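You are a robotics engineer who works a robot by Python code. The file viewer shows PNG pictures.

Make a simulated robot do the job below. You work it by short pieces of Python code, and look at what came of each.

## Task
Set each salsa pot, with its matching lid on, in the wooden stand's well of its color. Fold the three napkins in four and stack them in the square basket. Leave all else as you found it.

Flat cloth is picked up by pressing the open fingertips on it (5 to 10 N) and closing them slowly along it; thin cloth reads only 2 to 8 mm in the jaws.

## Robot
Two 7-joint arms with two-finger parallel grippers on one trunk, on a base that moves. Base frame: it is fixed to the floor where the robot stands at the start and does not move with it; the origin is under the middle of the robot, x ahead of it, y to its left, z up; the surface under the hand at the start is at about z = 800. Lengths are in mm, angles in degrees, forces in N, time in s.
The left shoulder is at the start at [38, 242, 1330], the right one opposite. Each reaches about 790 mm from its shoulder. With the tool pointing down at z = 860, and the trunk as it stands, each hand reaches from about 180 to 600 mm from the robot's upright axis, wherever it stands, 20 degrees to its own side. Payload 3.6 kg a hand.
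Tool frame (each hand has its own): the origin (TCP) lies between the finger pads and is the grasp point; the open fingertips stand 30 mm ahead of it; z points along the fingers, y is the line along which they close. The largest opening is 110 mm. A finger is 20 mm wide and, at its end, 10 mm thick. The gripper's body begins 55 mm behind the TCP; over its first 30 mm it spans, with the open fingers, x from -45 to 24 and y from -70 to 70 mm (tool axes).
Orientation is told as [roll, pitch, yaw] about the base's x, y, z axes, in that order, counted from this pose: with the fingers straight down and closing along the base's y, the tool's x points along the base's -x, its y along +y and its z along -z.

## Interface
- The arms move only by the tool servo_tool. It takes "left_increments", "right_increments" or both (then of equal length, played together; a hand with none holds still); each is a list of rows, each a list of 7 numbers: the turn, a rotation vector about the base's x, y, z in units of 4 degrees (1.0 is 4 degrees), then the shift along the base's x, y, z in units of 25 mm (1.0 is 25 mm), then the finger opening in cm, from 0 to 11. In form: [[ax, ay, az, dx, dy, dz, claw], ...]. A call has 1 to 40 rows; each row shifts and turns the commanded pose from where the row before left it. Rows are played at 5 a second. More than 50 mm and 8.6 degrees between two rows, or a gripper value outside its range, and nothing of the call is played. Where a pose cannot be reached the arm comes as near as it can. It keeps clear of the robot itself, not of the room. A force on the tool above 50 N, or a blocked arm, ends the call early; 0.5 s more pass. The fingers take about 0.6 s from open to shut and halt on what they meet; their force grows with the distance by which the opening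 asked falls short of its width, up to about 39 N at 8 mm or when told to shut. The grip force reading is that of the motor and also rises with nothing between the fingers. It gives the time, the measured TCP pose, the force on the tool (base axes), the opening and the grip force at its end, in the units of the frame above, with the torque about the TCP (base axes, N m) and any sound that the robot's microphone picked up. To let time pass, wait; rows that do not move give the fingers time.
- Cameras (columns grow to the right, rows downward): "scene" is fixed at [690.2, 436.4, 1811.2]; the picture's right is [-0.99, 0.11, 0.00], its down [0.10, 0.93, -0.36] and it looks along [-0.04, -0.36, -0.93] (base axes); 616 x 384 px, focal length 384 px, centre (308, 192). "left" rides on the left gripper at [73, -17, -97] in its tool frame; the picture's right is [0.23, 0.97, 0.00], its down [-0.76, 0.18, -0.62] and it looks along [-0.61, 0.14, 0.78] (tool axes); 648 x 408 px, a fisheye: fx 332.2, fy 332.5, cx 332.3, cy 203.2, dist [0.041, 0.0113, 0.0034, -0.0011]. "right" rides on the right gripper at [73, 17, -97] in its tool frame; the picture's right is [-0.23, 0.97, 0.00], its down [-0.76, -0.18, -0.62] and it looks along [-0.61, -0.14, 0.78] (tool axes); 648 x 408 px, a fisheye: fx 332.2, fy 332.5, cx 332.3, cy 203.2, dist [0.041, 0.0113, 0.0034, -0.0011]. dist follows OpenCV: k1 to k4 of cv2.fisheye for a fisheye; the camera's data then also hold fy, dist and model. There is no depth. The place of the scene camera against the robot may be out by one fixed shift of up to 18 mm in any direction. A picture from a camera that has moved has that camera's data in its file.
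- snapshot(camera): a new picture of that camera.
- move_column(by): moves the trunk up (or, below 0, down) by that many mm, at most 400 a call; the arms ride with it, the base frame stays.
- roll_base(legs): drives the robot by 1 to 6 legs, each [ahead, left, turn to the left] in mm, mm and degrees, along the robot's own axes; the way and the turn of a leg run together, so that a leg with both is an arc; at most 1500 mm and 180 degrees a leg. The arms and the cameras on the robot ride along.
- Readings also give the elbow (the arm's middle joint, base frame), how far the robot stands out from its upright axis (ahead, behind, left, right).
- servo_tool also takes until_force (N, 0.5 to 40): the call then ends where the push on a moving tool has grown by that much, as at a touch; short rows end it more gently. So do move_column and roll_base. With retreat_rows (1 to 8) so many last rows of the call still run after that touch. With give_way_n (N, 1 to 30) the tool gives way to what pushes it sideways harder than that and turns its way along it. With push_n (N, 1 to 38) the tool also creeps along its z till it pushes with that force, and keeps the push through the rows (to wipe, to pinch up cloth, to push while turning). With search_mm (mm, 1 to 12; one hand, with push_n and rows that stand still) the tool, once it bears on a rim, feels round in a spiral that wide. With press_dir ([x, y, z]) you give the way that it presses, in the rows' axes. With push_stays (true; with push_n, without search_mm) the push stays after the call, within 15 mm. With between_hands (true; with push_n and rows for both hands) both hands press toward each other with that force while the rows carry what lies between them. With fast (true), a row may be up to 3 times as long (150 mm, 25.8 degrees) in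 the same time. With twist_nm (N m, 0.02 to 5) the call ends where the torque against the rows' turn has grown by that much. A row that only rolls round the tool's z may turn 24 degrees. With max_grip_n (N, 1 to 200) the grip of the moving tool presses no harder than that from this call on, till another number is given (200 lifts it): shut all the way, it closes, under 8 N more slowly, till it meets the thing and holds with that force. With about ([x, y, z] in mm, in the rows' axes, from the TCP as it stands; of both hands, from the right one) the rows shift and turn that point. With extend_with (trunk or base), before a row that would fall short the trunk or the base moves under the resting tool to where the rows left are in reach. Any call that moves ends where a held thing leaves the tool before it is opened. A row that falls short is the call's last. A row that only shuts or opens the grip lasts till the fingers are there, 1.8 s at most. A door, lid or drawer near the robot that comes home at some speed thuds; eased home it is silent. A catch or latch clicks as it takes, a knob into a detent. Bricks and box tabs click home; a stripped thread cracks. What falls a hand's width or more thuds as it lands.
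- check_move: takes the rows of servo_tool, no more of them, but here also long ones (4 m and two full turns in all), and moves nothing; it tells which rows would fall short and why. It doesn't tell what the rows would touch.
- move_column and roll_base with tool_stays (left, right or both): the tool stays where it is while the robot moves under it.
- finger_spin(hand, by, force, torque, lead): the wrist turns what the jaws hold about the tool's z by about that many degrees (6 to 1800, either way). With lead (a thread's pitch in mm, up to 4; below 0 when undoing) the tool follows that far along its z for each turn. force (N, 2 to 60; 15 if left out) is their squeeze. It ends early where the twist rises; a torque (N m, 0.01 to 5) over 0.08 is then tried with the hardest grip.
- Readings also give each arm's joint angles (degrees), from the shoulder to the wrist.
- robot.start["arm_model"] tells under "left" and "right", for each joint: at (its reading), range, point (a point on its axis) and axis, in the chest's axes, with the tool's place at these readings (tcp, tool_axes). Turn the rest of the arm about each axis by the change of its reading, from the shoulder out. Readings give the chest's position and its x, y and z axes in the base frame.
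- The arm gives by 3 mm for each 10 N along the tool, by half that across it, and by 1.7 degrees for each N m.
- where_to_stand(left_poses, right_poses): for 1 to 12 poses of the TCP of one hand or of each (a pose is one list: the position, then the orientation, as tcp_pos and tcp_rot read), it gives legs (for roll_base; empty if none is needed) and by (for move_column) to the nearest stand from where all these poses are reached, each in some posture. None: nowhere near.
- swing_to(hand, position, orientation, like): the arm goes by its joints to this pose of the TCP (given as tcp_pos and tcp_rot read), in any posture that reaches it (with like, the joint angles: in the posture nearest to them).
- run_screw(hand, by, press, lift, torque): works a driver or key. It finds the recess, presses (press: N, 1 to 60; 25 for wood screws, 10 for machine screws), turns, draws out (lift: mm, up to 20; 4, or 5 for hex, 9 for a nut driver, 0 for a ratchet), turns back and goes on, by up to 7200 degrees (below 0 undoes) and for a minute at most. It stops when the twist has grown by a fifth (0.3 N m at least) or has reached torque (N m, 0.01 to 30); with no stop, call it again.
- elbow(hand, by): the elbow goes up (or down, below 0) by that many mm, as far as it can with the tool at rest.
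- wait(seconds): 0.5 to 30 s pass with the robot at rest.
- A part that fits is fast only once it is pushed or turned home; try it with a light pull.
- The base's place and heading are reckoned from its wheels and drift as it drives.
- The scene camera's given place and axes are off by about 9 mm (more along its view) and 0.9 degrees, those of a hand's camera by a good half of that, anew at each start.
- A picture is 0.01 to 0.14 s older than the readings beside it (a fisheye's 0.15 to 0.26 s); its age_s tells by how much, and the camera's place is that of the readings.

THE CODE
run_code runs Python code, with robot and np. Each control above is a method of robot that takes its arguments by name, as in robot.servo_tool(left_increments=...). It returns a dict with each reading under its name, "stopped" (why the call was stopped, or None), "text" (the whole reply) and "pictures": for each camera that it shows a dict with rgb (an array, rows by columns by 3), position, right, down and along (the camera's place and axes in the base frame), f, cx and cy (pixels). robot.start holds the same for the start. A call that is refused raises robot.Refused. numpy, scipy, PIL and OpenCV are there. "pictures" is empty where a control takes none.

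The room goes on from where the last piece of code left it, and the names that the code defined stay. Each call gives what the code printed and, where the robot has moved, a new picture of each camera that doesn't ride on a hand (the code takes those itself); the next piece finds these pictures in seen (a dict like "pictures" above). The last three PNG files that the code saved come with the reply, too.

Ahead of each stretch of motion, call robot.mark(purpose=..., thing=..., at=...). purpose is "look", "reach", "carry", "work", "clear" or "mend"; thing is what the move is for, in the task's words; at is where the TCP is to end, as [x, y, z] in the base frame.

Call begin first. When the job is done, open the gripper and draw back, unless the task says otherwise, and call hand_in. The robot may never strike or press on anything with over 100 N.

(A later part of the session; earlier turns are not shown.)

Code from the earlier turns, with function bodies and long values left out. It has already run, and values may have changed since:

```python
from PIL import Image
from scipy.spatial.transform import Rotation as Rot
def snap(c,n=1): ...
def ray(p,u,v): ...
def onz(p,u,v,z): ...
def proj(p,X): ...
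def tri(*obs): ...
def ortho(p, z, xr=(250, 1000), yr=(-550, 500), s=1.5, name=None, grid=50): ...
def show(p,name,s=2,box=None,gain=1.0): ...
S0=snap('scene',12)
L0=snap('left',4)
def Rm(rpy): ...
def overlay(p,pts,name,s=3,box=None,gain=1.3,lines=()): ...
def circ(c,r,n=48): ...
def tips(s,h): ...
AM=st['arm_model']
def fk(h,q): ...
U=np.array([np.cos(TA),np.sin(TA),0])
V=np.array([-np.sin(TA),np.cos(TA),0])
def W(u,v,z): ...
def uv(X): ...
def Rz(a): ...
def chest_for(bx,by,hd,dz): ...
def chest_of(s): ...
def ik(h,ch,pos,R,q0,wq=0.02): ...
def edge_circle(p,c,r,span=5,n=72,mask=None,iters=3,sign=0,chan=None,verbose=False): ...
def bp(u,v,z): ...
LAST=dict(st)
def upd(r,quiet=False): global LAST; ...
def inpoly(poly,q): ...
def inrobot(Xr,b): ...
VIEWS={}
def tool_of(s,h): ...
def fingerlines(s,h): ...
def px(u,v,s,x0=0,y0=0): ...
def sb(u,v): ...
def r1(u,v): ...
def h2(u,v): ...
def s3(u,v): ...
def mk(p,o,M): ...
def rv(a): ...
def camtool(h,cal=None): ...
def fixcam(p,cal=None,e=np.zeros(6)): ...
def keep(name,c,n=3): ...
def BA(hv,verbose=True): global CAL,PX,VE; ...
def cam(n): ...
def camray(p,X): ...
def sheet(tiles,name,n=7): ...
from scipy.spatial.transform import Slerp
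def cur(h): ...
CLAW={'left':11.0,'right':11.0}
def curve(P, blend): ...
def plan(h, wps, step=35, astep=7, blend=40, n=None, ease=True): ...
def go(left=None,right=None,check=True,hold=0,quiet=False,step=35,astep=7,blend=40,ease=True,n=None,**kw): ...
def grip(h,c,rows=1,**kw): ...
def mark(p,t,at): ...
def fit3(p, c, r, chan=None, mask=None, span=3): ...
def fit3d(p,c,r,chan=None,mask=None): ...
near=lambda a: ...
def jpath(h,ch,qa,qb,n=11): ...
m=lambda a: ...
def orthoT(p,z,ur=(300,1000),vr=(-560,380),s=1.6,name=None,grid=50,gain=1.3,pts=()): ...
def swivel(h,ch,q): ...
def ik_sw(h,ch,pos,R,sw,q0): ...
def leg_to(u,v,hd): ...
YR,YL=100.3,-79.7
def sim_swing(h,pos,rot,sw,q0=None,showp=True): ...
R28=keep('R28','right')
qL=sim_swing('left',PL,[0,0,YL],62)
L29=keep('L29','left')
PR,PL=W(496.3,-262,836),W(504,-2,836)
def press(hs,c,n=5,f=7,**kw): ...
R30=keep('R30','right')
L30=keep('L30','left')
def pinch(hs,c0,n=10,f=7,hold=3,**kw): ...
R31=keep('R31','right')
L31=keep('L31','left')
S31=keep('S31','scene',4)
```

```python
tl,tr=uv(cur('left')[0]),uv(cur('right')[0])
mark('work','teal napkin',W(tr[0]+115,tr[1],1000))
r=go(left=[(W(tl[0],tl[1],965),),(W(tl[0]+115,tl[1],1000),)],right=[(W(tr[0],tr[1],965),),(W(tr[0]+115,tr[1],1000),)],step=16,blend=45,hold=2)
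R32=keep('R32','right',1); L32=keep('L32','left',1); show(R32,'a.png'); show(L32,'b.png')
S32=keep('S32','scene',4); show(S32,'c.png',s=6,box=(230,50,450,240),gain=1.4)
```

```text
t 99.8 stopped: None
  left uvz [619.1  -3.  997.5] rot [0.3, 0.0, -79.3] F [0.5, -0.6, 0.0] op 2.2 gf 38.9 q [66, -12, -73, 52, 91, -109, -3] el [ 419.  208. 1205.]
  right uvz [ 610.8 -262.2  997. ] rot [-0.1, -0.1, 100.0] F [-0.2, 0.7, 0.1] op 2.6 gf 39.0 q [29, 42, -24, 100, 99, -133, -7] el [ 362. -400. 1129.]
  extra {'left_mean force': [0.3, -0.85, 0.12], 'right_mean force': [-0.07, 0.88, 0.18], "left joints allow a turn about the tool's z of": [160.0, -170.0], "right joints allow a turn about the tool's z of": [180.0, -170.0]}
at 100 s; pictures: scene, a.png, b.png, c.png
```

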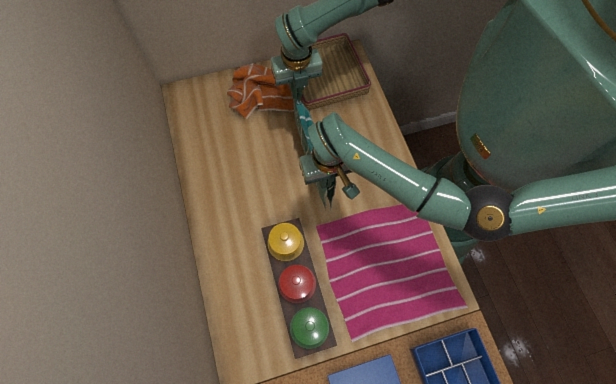

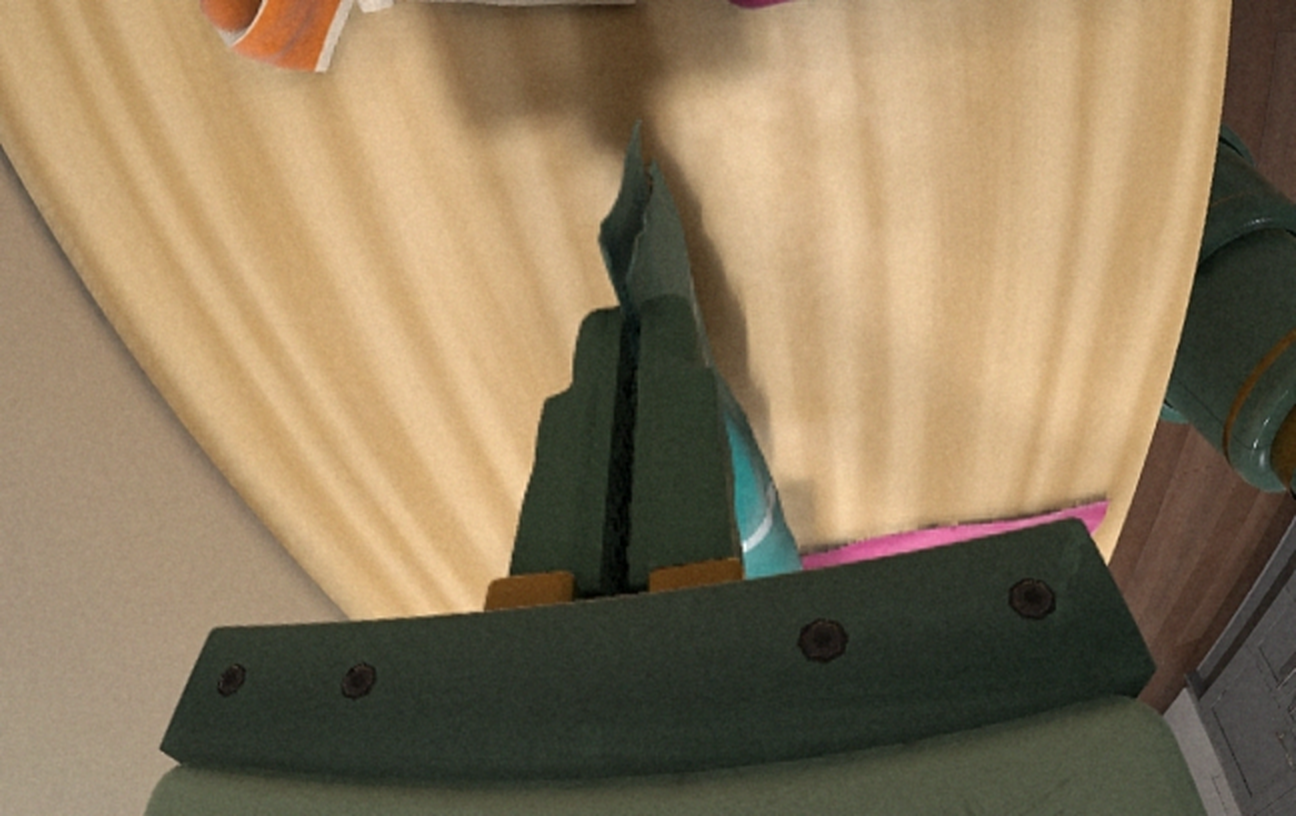

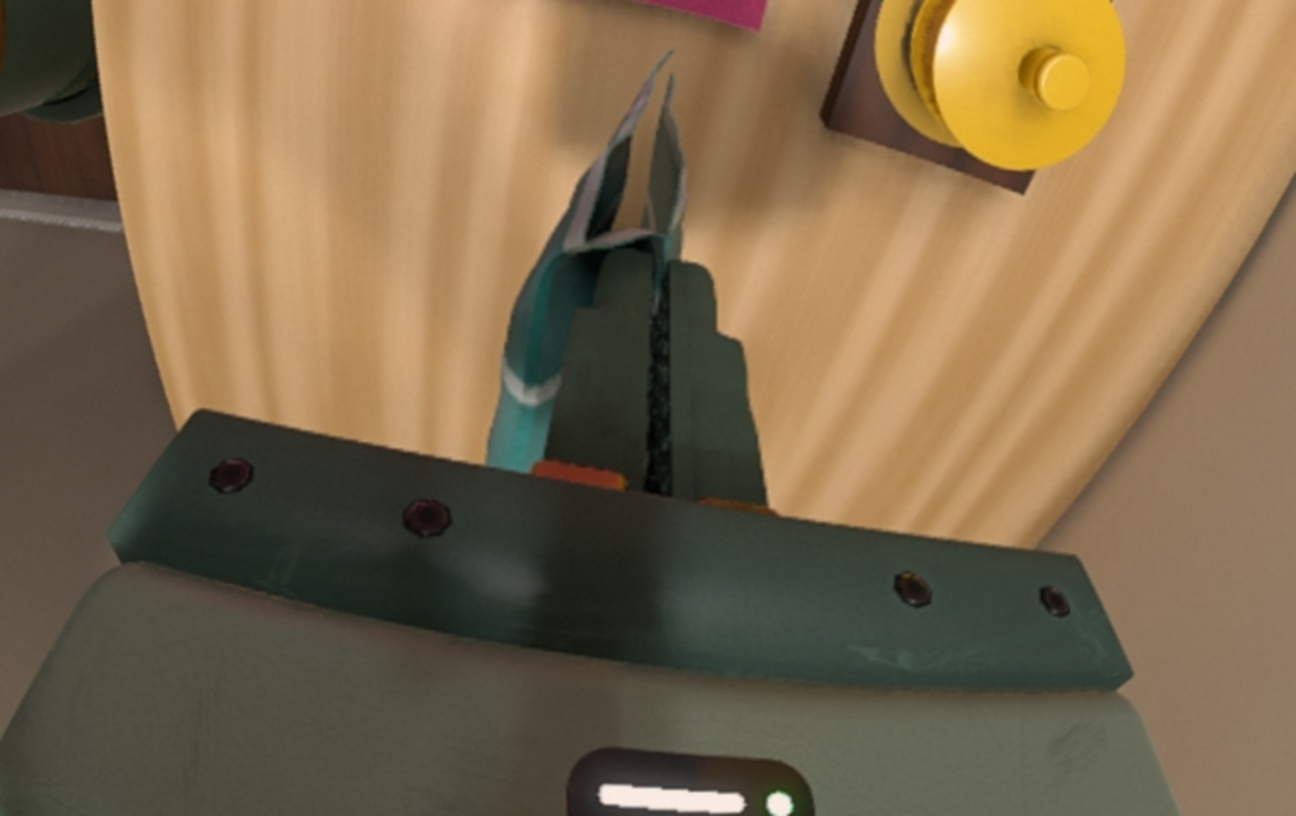

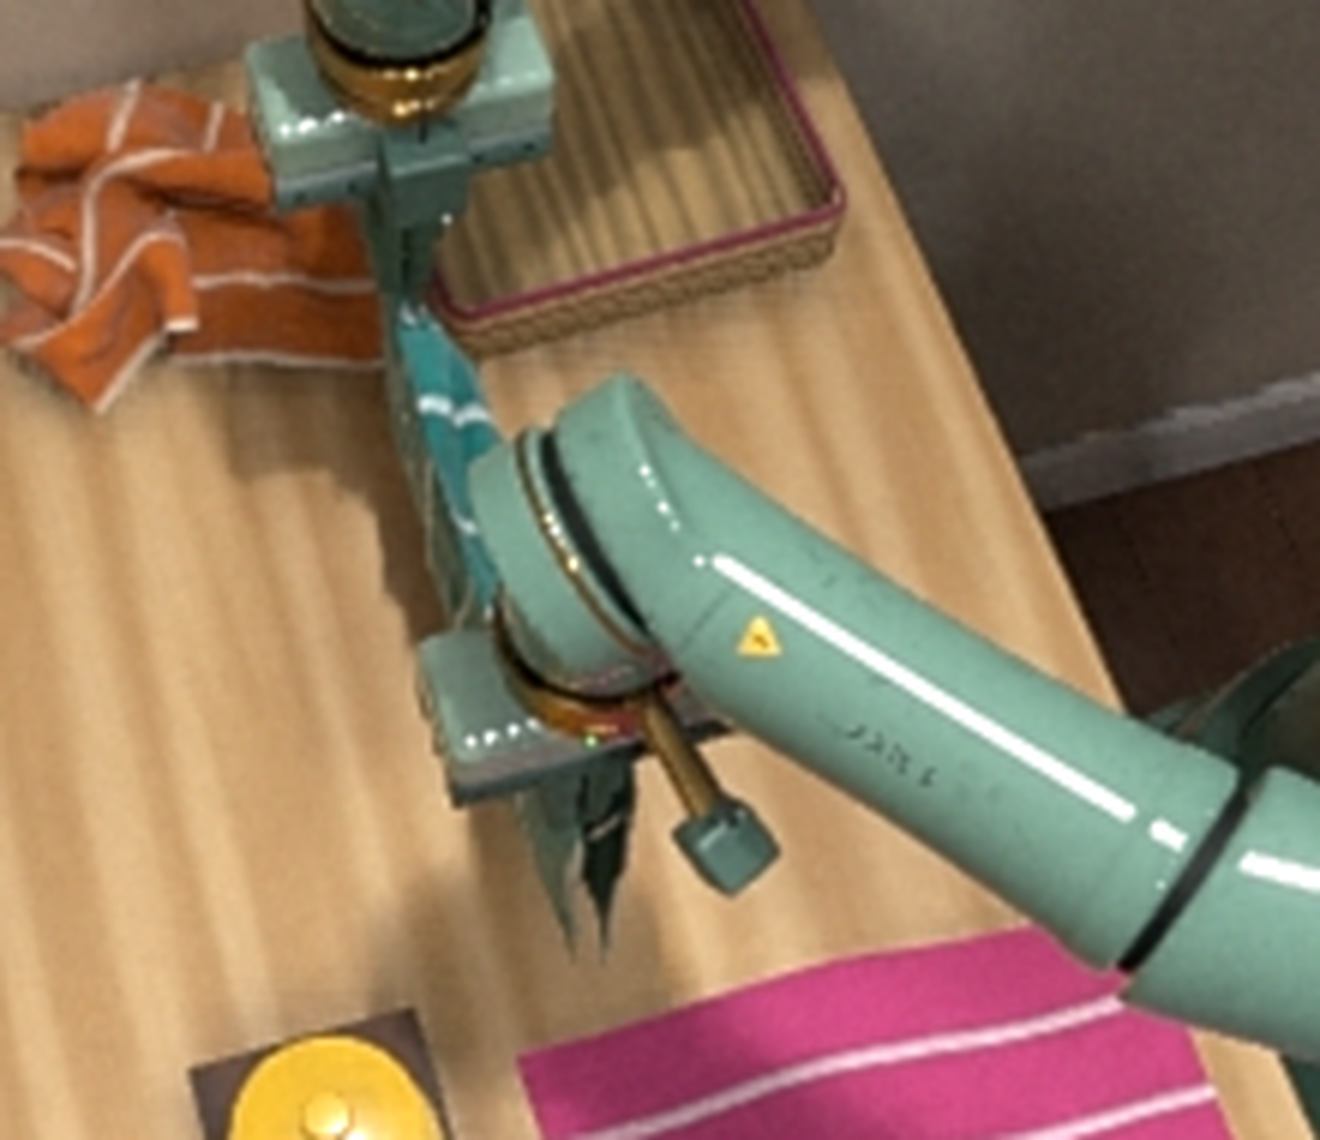

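```python
TZ=800.
def lean(yaw,du=0,dv=0):
    # hand leans (wrist moves) toward +u by du degrees, toward +v by dv
    return rv(V*du-U*dv)@Rm([0,0,yaw])
def tipw(u,v,hh,R,c=None): return (W(u,v,TZ+hh)-R[:,2]*30,R,c)
tl,tr=uv(cur('left')[0]),uv(cur('right')[0])
prof=[(-45,128,-3),(-95,84,-8),(-143,36,-13),(-168,11,-15)]
wl=[tipw(tl[0]+du,tl[1]-2,hh,lean(YL,a)) for du,hh,a in prof]; wr=[tipw(tr[0]+du,tr[1]+2,hh,lean(YR,a)) for du,hh,a in prof]
mark('work','teal napkin',wr[-1][0])
r=go(left=wl,right=wr,step=18,blend=25)
R33=keep('R33','right',1); L33=keep('L33','left',1); show(R33,'a.png'); show(L33,'b.png')
S33=keep('S33','scene',4); show(S33,'c.png',s=6,box=(250,50,470,240),gain=1.4)
```

```text
t 103.6 stopped: None
  left uvz [443.   -4.  839.7] rot [14.7, -0.1, -79.8] F [0.4, -0.3, 0.1] op 2.2 gf 39.1 q [42, 2, -95, 86, 53, -95, 22] el [ 333.  272. 1088.]
  right uvz [ 434.9 -260.   840.5] rot [-14.8, 0.4, 100.3] F [0.4, 0.4, 0.5] op 2.6 gf 38.6 q [-22, 40, -16, 118, 40, -82, -26] el [ 158. -420. 1097.]
  extra {"left joints allow a turn about the tool's z of": [220.0, -130.0], "right joints allow a turn about the tool's z of": [120.0, -180.0]}
at 104 s; pictures: scene, a.png, b.png, c.png
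```

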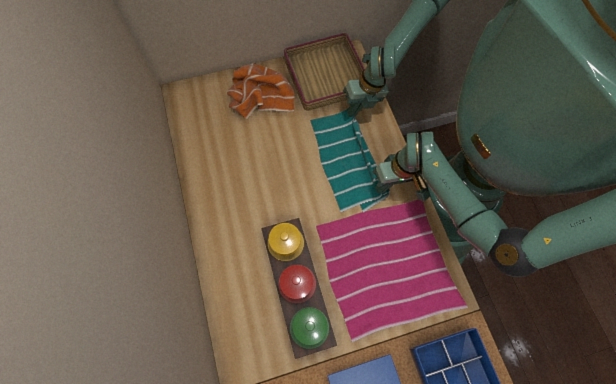

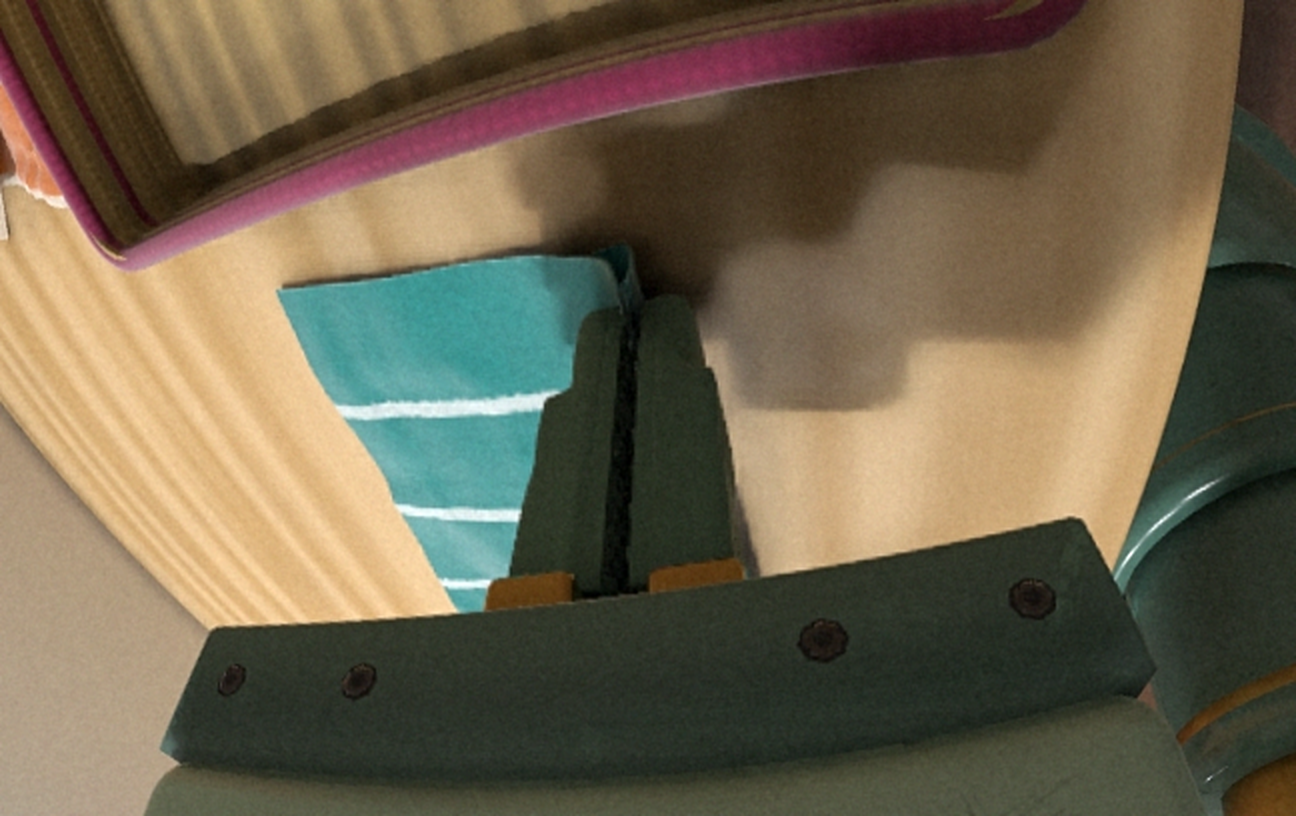

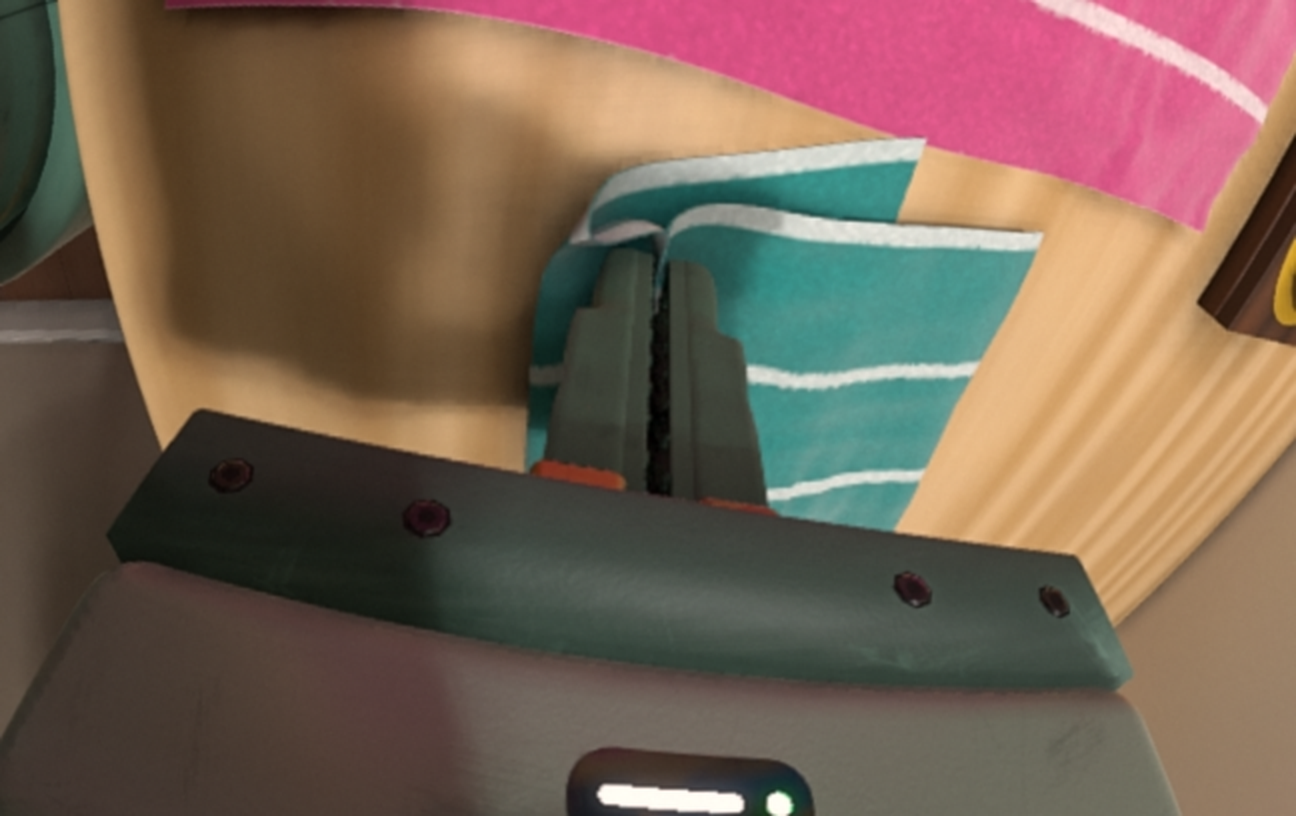

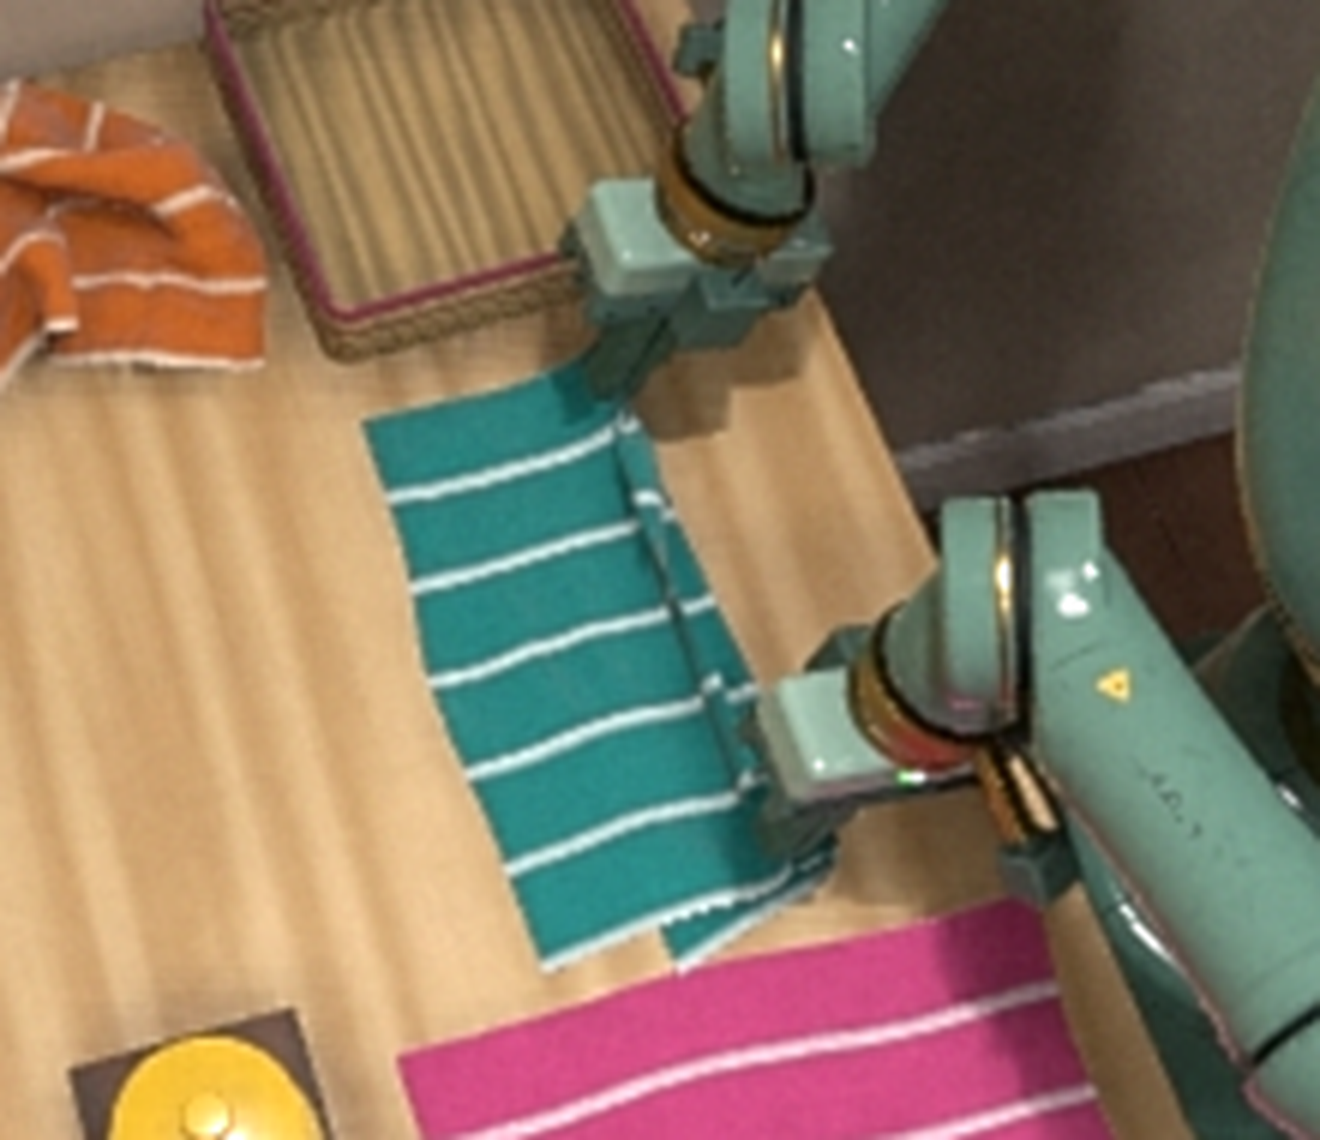

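```python
L33=keep('L33','left',4)
T=[]
for p in(L30,L31,L32,L33):
    im=Image.fromarray(np.clip(p['rgb']*1.8,0,255).astype(np.uint8)).crop((210,60,400,240)).resize((760,720),Image.LANCZOS); T.append(im)
sheet(T,'a.png',2)
T=[orthoT(fixcam(p),800,ur=(380,660),vr=(-330,90),s=2,gain=g) for p,g in((S33,1.4),(L33,1.3),(R33,1.2),(S31,1.4))]; sheet(T,'b.png',2)
```

```text
at 104 s; pictures: a.png, b.png
```

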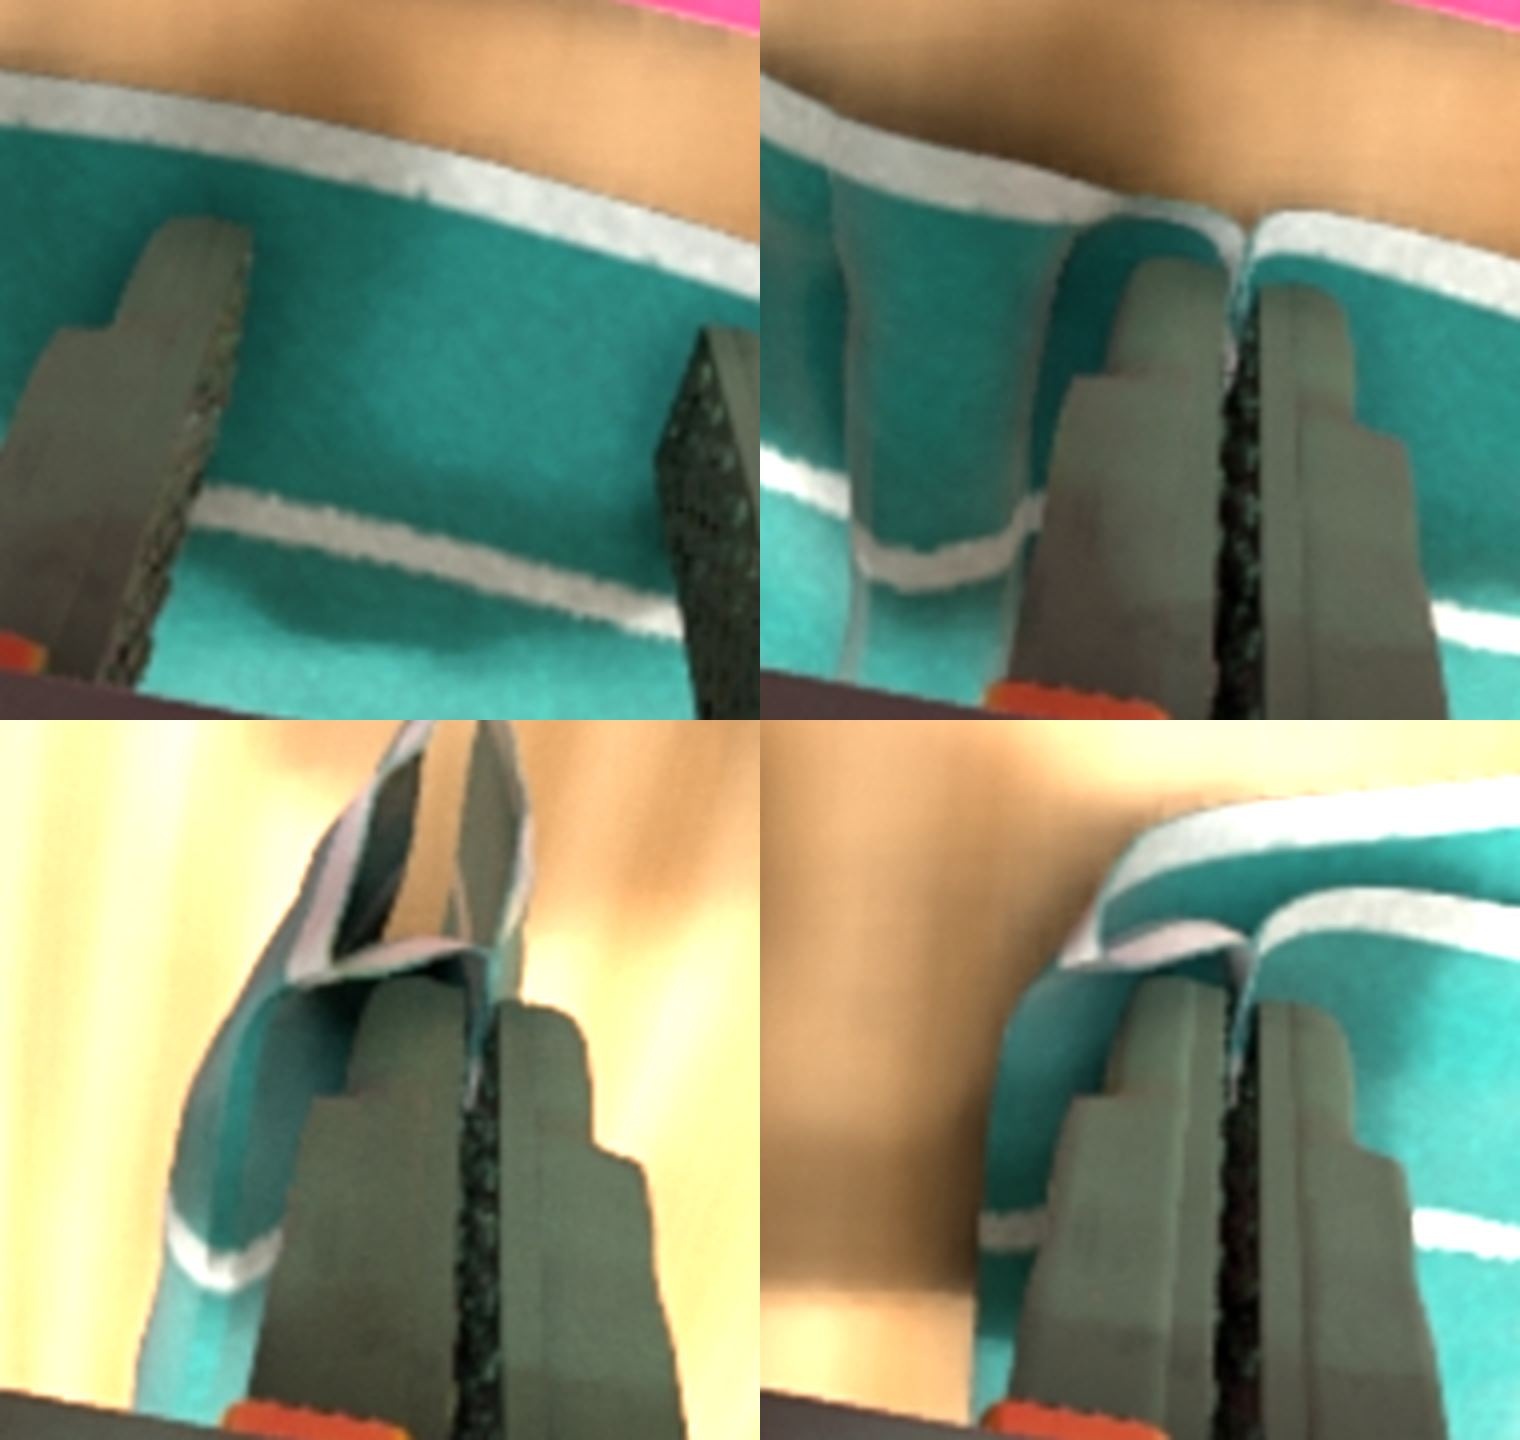

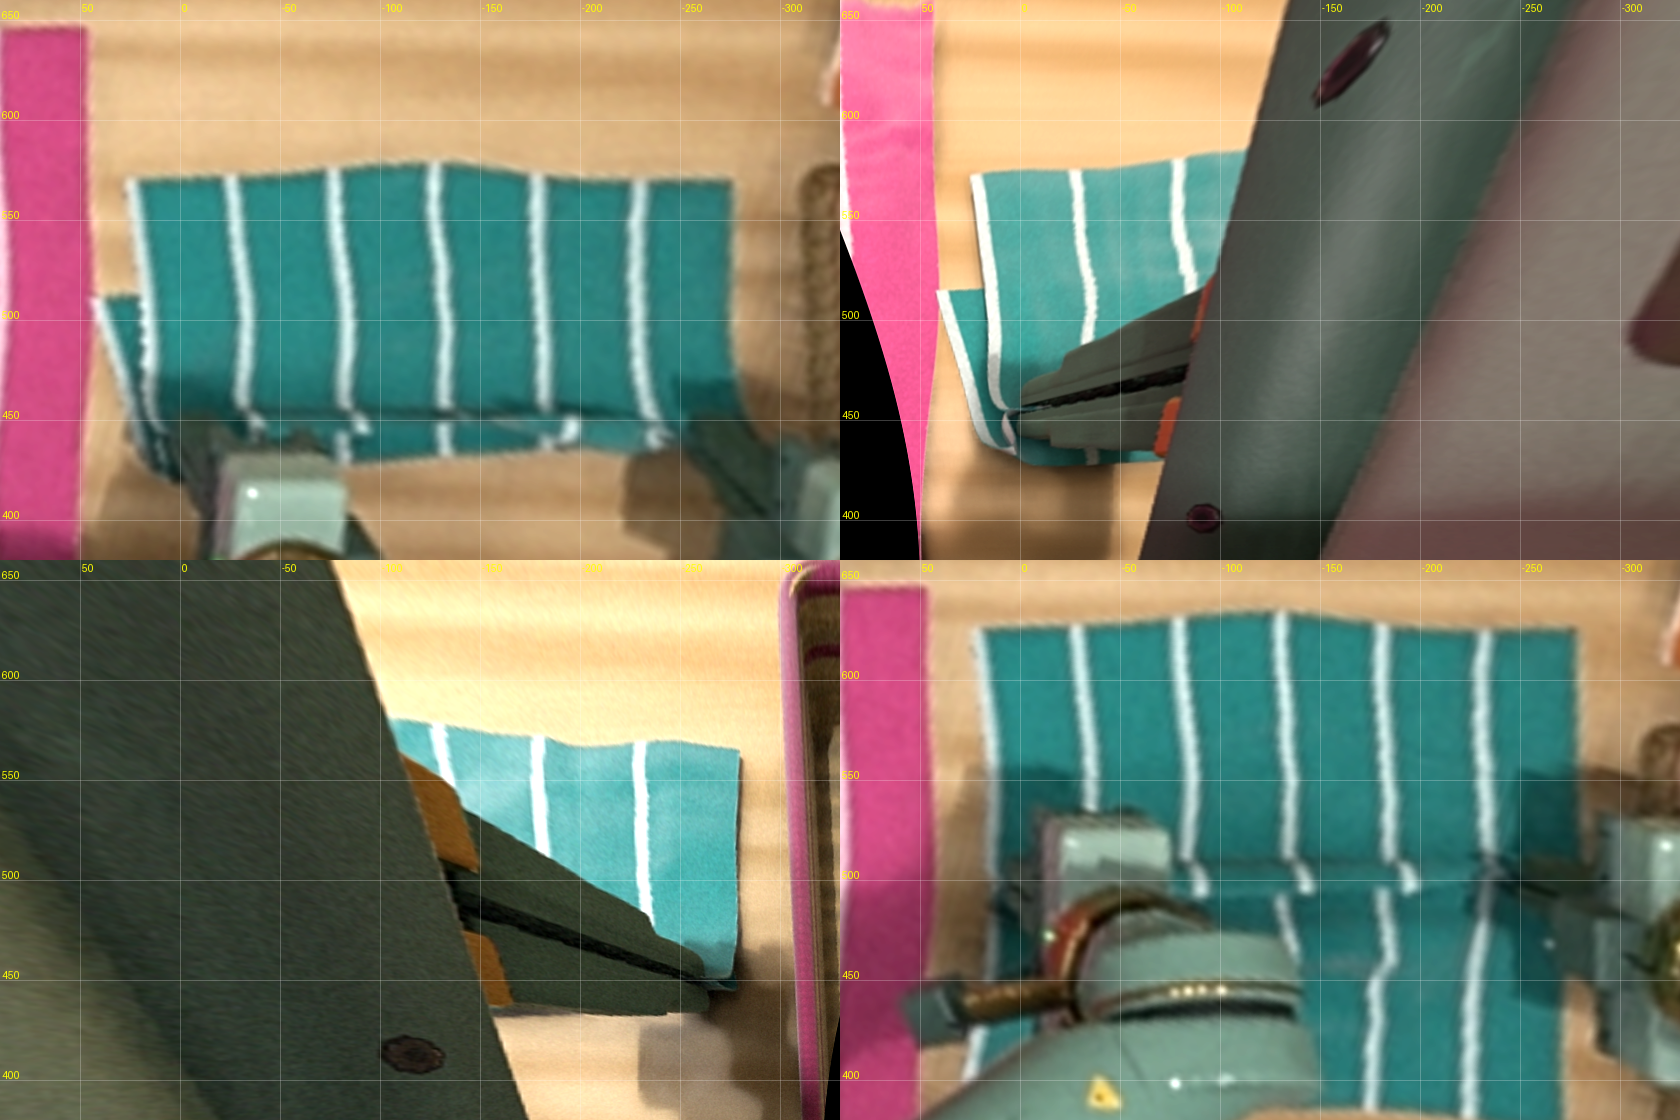

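```python
def tip_of(h): t,R=cur(h); return uv(t+R[:,2]*30)
def trial(left=None,right=None,step=20,blend=25,astep=7):
    W_={h:w for h,w in(('left',left),('right',right)) if w is not None}; n=max(len(plan(h,w,step,astep,blend)) for h,w in W_.items())
    n=min(n,40); return n,robot.check_move(**{h+'_increments':plan(h,w,step,astep,blend,n=n).tolist() for h,w in W_.items()})['text']
tl,tr=tip_of('left'),tip_of('right'); print(tl,tr)
for u0,a0,a1 in((400,0,0),(410,0,0),(420,0,0),(420,0,-5),(430,0,-5)):
    prof=[(u0+20,90,-5),(u0,160,a0),(u0+35,128,a0),(u0+82,84,a1),(u0+128,36,a1),(u0+152,11,a1)]
    wl=[tipw(u+4,tl[1],hh,lean(YL,a)) for u,hh,a in prof]; wr=[tipw(u-4,tr[1],hh,lean(YR,a)) for u,hh,a in prof]
    print(u0,a0,a1,trial(wl,wr))
```

```text
[450.6  -4.  810.7] [ 442.6 -260.2  811.5]
400 0 0 (19, 'every row is in reach')
410 0 0 (19, 'every row is in reach')
420 0 0 (19, 'every row is in reach')
420 0 -5 (19, 'every row is in reach')
430 0 -5 (19, 'every row is in reach')
at 104 s; pictures: scene
```

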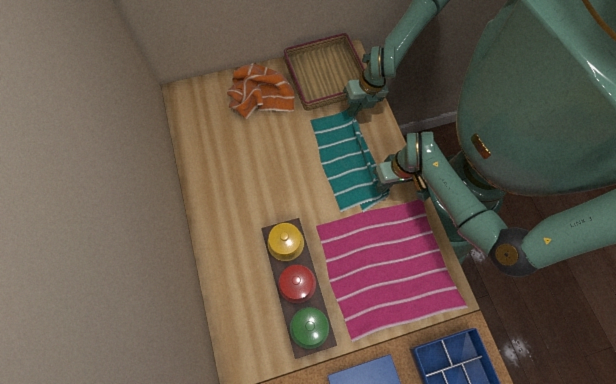

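```python
def minnorm(h,ch,q,poses,wt=None):
    c,C=ch; q=np.array(q,float); out=[]; wt=np.ones(7) if wt is None else np.array(wt,float); rg=np.array(AM[h]['range'])
    for pos,R in poses:
        pt=C.T@(pos-c); Rt=C.T@R
        for it in range(6):
            p,Rr,pts=fk(h,q); e=np.r_[pt-p,Rot.from_matrix(Rt@Rr.T).as_rotvec()*300]; J=np.zeros((6,7))
            for j in range(7):
                q2=q.copy(); q2[j]+=.1; p2,R2,_=fk(h,q2); J[:,j]=np.r_[p2-p,Rot.from_matrix(R2@Rr.T).as_rotvec()*300]/.1
            Jw=J/wt; q=np.clip(q+(Jw.T@np.linalg.solve(Jw@Jw.T+1e-3*np.eye(6),e))/wt,rg[:,0],rg[:,1])
        out.append((q.copy(),uv(C@fk(h,q)[2][3]+c)))
    return out
def poses_of(t,R,rows):
    out=[]
    for r in rows: t=t+r[3:6]*25; R=rv(r[:3]*4)@R; out.append((t,R))
    return out
def interp_poses(a,b,n=8):
    sl=Slerp([0,1],Rot.from_matrix([a[1],b[1]])); return [(a[0]*(1-s)+b[0]*s,sl(s).as_matrix()) for s in np.linspace(0,1,n+1)[1:]]
for a,b in(('R28','R31'),('R31','R32'),('R32','R33'),('R17','R18'),('R21','R22'),('R4','R6')):
    sa,sb_=VIEWS[a]['state'],VIEWS[b]['state']; o=minnorm('right',chest_of(sa),sa['right_joint angles'],interp_poses(tool_of(sa,'right'),tool_of(sb_,'right')))
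    print(a,b,o[-1][0].round(),o[-1][1].round(),'actual',np.round(sb_['right_joint angles']),uv(sb_['right_elbow']).round())
def elbow_path(h,wps,**kw):
    o=minnorm(h,chest_of(LAST),LAST[h+'_joint angles'],poses_of(*cur(h),plan(h,wps,**kw))); E=np.array([e for q,e in o]); i=np.argmin(E[:,1]); return E[i].round(),o[i][0].round(),E[-1].round(),o[-1][0].round()
for u0 in(400,420,440):
    print(u0,elbow_path('right',[tipw(u0+10,tr[1],90,lean(YR,-5)),tipw(u0-4,tr[1],160,lean(YR,0))],step=20))
print(LAST['stands out'],LAST['robot x, y, heading'],LAST['right_elbow'])
```

```text
R28 R31 [  -1.   36.  -19.  101.   64. -102.  -29.] [ 242. -391. 1072.] actual [  -0.   37.  -20.  101.   64. -101.  -28.] [ 245. -394. 1075.]
R31 R32 [  28.   41.  -23.   99.   98. -134.   -7.] [ 361. -396. 1126.] actual [  29.   42.  -24.  100.   99. -133.   -7.] [ 362. -400. 1129.]
R32 R33 [-22.  39. -16. 118.  40. -82. -26.] [ 156. -419. 1095.] actual [-22.  40. -16. 118.  40. -82. -26.] [ 158. -420. 1097.]
R17 R18 [  75.   33.  -70.   74.  105. -110.   93.] [ 670.    6. 1079.] actual [  71.   32.  -62.   75.  103. -117.   95.] [ 662.    8. 1059.]
R21 R22 [ 45.  85. -51.  89. 112. -90.  50.] [ 634. -258. 1149.] actual [ 48.  85. -54.  89. 113. -90.  50.] [ 634. -258. 1151.]
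R4 R6 [  35.   63.  -30.  110.  107. -119.   92.] [ 640. -199. 1051.] actual [-42. 131.  11. 110. 117. -46.  68.] [ 674. -109. 1289.]
400 (array([ 209., -480., 1159.]), array([ -18.,   57.,   -7.,  143.,   90., -122.,    6.]), array([ 209., -480., 1159.]), array([ -18.,   57.,   -7.,  143.,   90., -122.,    6.]))
420 (array([ 225., -476., 1152.]), array([ -12.,   56.,  -10.,  140.,   92., -123.,    6.]), array([ 225., -476., 1152.]), array([ -12.,   56.,  -10.,  140.,   92., -123.,    6.]))
440 (array([ 239., -470., 1146.]), array([  -7.,   55.,  -12.,  136.,   94., -125.,    5.]), array([ 239., -470., 1146.]), array([  -7.,   55.,  -12.,  136.,   94., -125.,    5.]))
[340.0, 280.0, 300.0, 510.0] [128.7, 38.0, 18.4] [230.1, -385.1, 1097.0]
at 104 s; pictures: none, as the robot has not moved
```

```python
p=fixcam(S0)
for q in((1215,404),(1515,325)): print('baseboard foot',uv(onz(p,*s3(*q),0)))
for q in((1197,375),(1515,293)): print('baseboard top',[uv(onz(p,*s3(*q),z)).round() for z in(60,80,100)])
p=fixcam(L29)
for q in((5,222),(310,258)): print('L foot',uv(onz(p,*h2(*q),0)),uv(onz(p,*h2(q[0],q[1]-26),0)))
ch=chest_of(LAST); t,R=cur('right'); print(swivel('right',ch,LAST['right_joint angles']))
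for sw in(30,38,45,52):
    q,e,el=ik_sw('right',ch,t,R,sw,LAST['right_joint angles'])
    rows=plan('right',[tipw(430,tr[1],90,lean(YR,-5)),tipw(416,tr[1],160,lean(YR,0))],step=20)
    o=minnorm('right',ch,q,poses_of(t,R,rows)); print(sw,el,'->',o[-1][1].round(),o[-1][0].round())
```

```text
baseboard foot [ -40.8 -531.5    0. ]
baseboard foot [-634.  -536.8    0. ]
baseboard top [array([  -5., -566.,   60.]), array([   4., -555.,   80.]), array([  12., -545.,  100.])]
baseboard top [array([-619., -570.,   60.]), array([-603., -560.,   80.]), array([-587., -549.,  100.])]
L foot [-966.6 -598.1    0. ] [-940.6 -528.7    0. ]
L foot [ -94.4 -580.8    0. ] [ -91.  -522.7    0. ]
(np.float64(58.89858538008965), np.float64(358.3438143685528))
30 [ 105. -321. 1053.] -> [ 181. -385. 1067.] [ -14.   31.    4.  140.  108. -163.   15.]
38 [ 115. -352. 1063.] -> [ 187. -406. 1081.] [ -14.   36.    2.  140.  103. -153.   10.]
45 [ 127. -377. 1073.] -> [ 197. -434. 1103.] [ -14.   43.   -2.  140.   98. -142.    8.]
52 [ 141. -400. 1084.] -> [ 210. -457. 1128.] [ -14.   50.   -5.  140.   95. -132.    6.]
at 104 s; pictures: none, as the robot has not moved
```

```python
tl,tr=tip_of('left'),tip_of('right')
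mark('mend','teal napkin',W(416,tr[1],990))
r=upd(robot.elbow(hand='right',by=-24))
tl,tr=tip_of('left'),tip_of('right'); u0=418
prof=[(u0+20,90,-5),(u0,162,0)]
wl=[tipw(u+4,tl[1]-2,hh,lean(YL,a)) for u,hh,a in prof]; wr=[tipw(u-4,tr[1]-2,hh,lean(YR,a)) for u,hh,a in prof]
ep=elbow_path('right',wr,step=20); print(ep)
if ep[0][1]>-455:
    r=go(left=wl,right=wr,step=18,blend=25,hold=3)
    R34=keep('R34','right',1); L34=keep('L34','left',1); show(R34,'a.png',s=1.5); show(L34,'b.png',s=1.5)
    S34=keep('S34','scene',4); show(S34,'c.png',s=5,box=(250,30,500,240),gain=1.4)
```

```text
t 104.4 stopped: None
  left uvz [443.1  -4.3 839.8] rot [14.7, -0.1, -79.9] F [0.5, -0.5, 0.3] op 2.2 gf 39.2 q [42, 2, -95, 86, 53, -96, 22] el [ 333.  272. 1087.]
  right uvz [ 434.5 -260.6  840. ] rot [-14.8, 0.3, 100.3] F [0.3, 0.5, 0.7] op 2.6 gf 39.4 q [-24, 30, -8, 118, 40, -85, -35] el [ 131. -386. 1077.]
(array([ 201., -447., 1116.]), array([ -15.,   46.,   -2.,  140.,   97., -137.,    7.]), array([ 201., -447., 1116.]), array([ -15.,   46.,   -2.,  140.,   97., -137.,    7.]))
t 107.1 stopped: None
  left uvz [422.3  -6.3 992.6] rot [0.4, 0.3, -79.6] F [0.4, -0.4, 0.1] op 2.2 gf 39.5 q [57, 2, -86, 104, 99, -124, 43] el [ 393.  279. 1151.]
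  right uvz [ 414.3 -262.8  992.1] rot [-0.4, -0.2, 100.4] F [0.1, 0.5, 0.0] op 2.6 gf 39.3 q [-15, 48, -2, 141, 96, -134, 6] el [ 201. -451. 1121.]
  extra {'left_mean force': [0.38, -0.58, -0.01], 'right_mean force': [-0.01, 0.63, 0.06], "left joints allow a turn about the tool's z of": [220.0, -130.0], "right joints allow a turn about the tool's z of": [160.0, -180.0]}
at 107 s; pictures: scene, a.png, b.png, c.png
```

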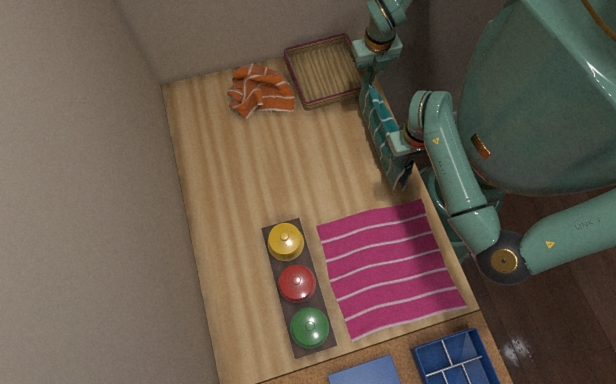

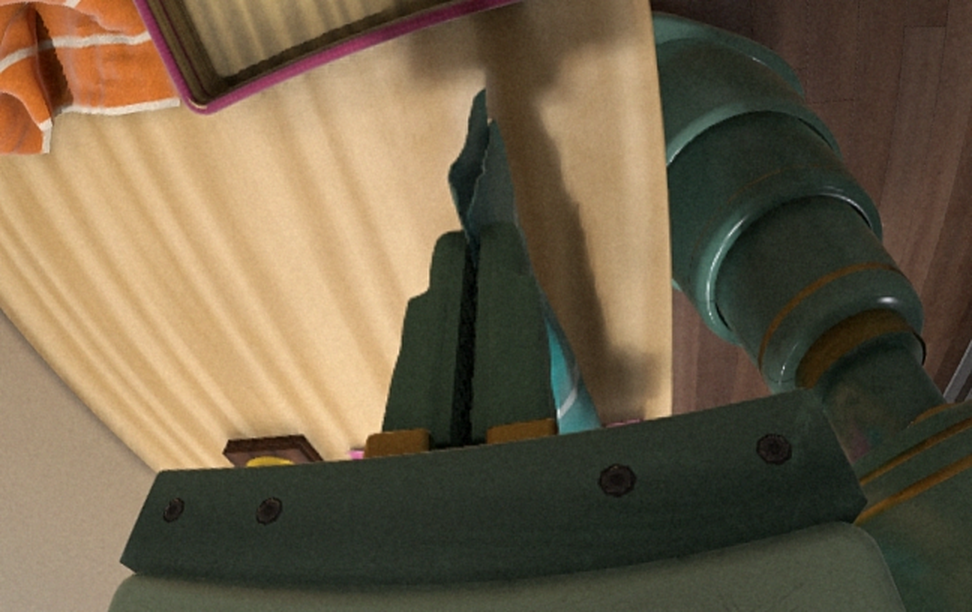

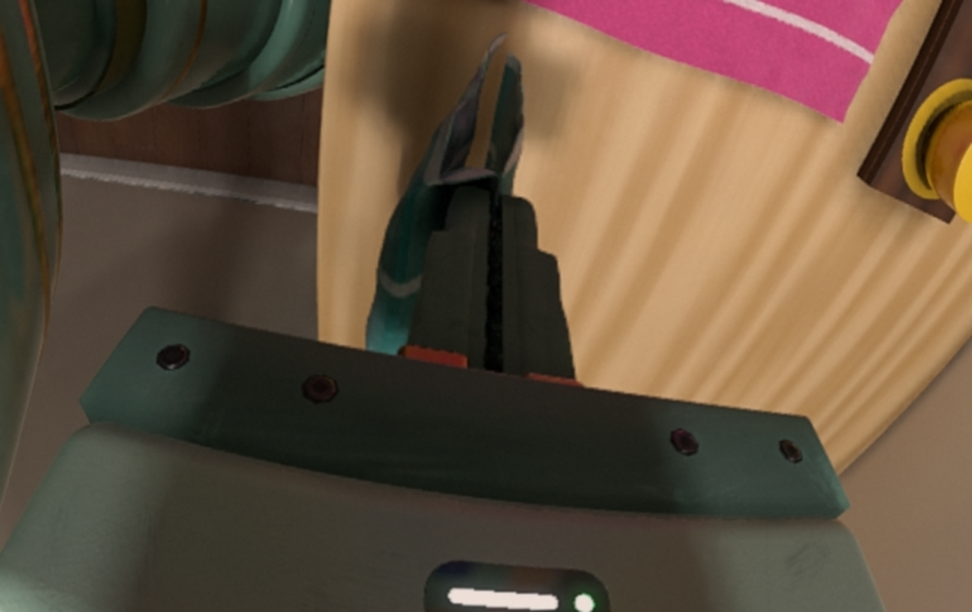

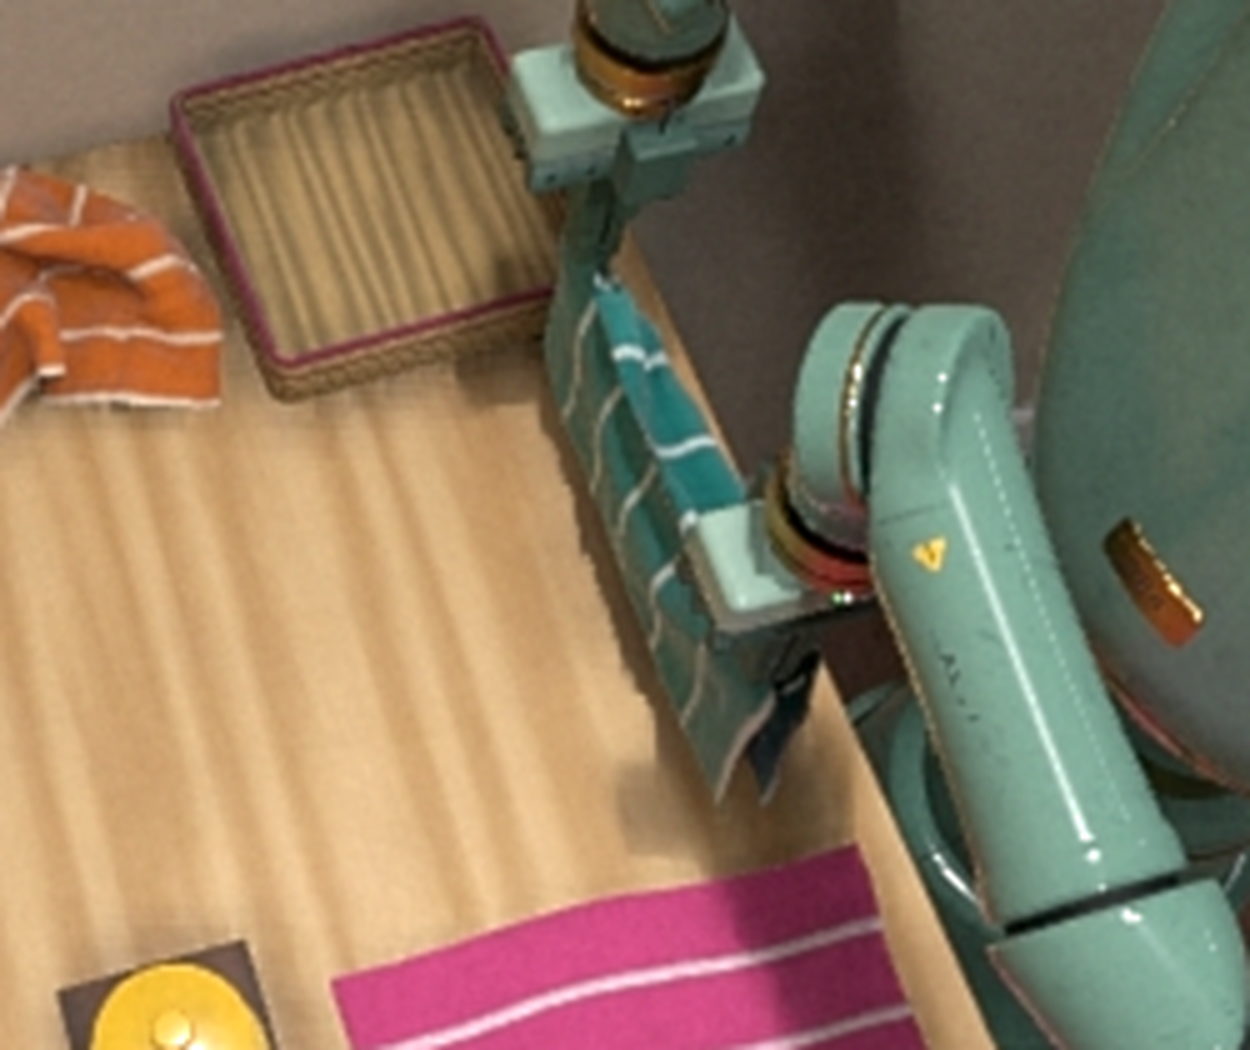

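```python
tl,tr=tip_of('left'),tip_of('right')
prof=[(u0+38,128,0),(u0+84,84,0),(u0+128,36,0),(u0+150,12,0)]
wl=[tipw(u+4,tl[1]-1,hh,lean(YL,a)) for u,hh,a in prof]; wr=[tipw(u-4,tr[1]+1,hh,lean(YR,a)) for u,hh,a in prof]
mark('work','teal napkin',wr[-1][0])
r=go(left=wl,right=wr,step=18,blend=25)
R35=keep('R35','right',1); L35=keep('L35','left',1); show(R35,'a.png',s=1.5); show(L35,'b.png',s=1.5)
S35=keep('S35','scene',4); 
def tops(ps,name,ur=(350,660),vr=(-330,90),s=2,z=800,n=2):
    sheet([orthoT(fixcam(p),z,ur=ur,vr=vr,s=s,gain=1.4 if p['hand']=='scene' else 1.2) for p in ps],name,n)
tops([S35,L35,R35],'c.png')
```

```text
t 110.4 stopped: None
  left uvz [571.8  -7.3 842.5] rot [0.0, 0.0, -79.7] F [0.2, 0.1, 0.5] op 2.2 gf 39.2 q [52, -17, -79, 34, 72, -84, -19] el [ 374.  172. 1145.]
  right uvz [ 564.  -261.5  841.8] rot [0.1, 0.0, 100.5] F [0.3, -0.1, 0.2] op 2.6 gf 39.0 q [10, 28, -14, 89, 64, -110, -35] el [ 289. -346. 1057.]
  extra {"left joints allow a turn about the tool's z of": [150.0, -150.0], "right joints allow a turn about the tool's z of": [170.0, -140.0]}
at 110 s; pictures: scene, a.png, b.png, c.png
```

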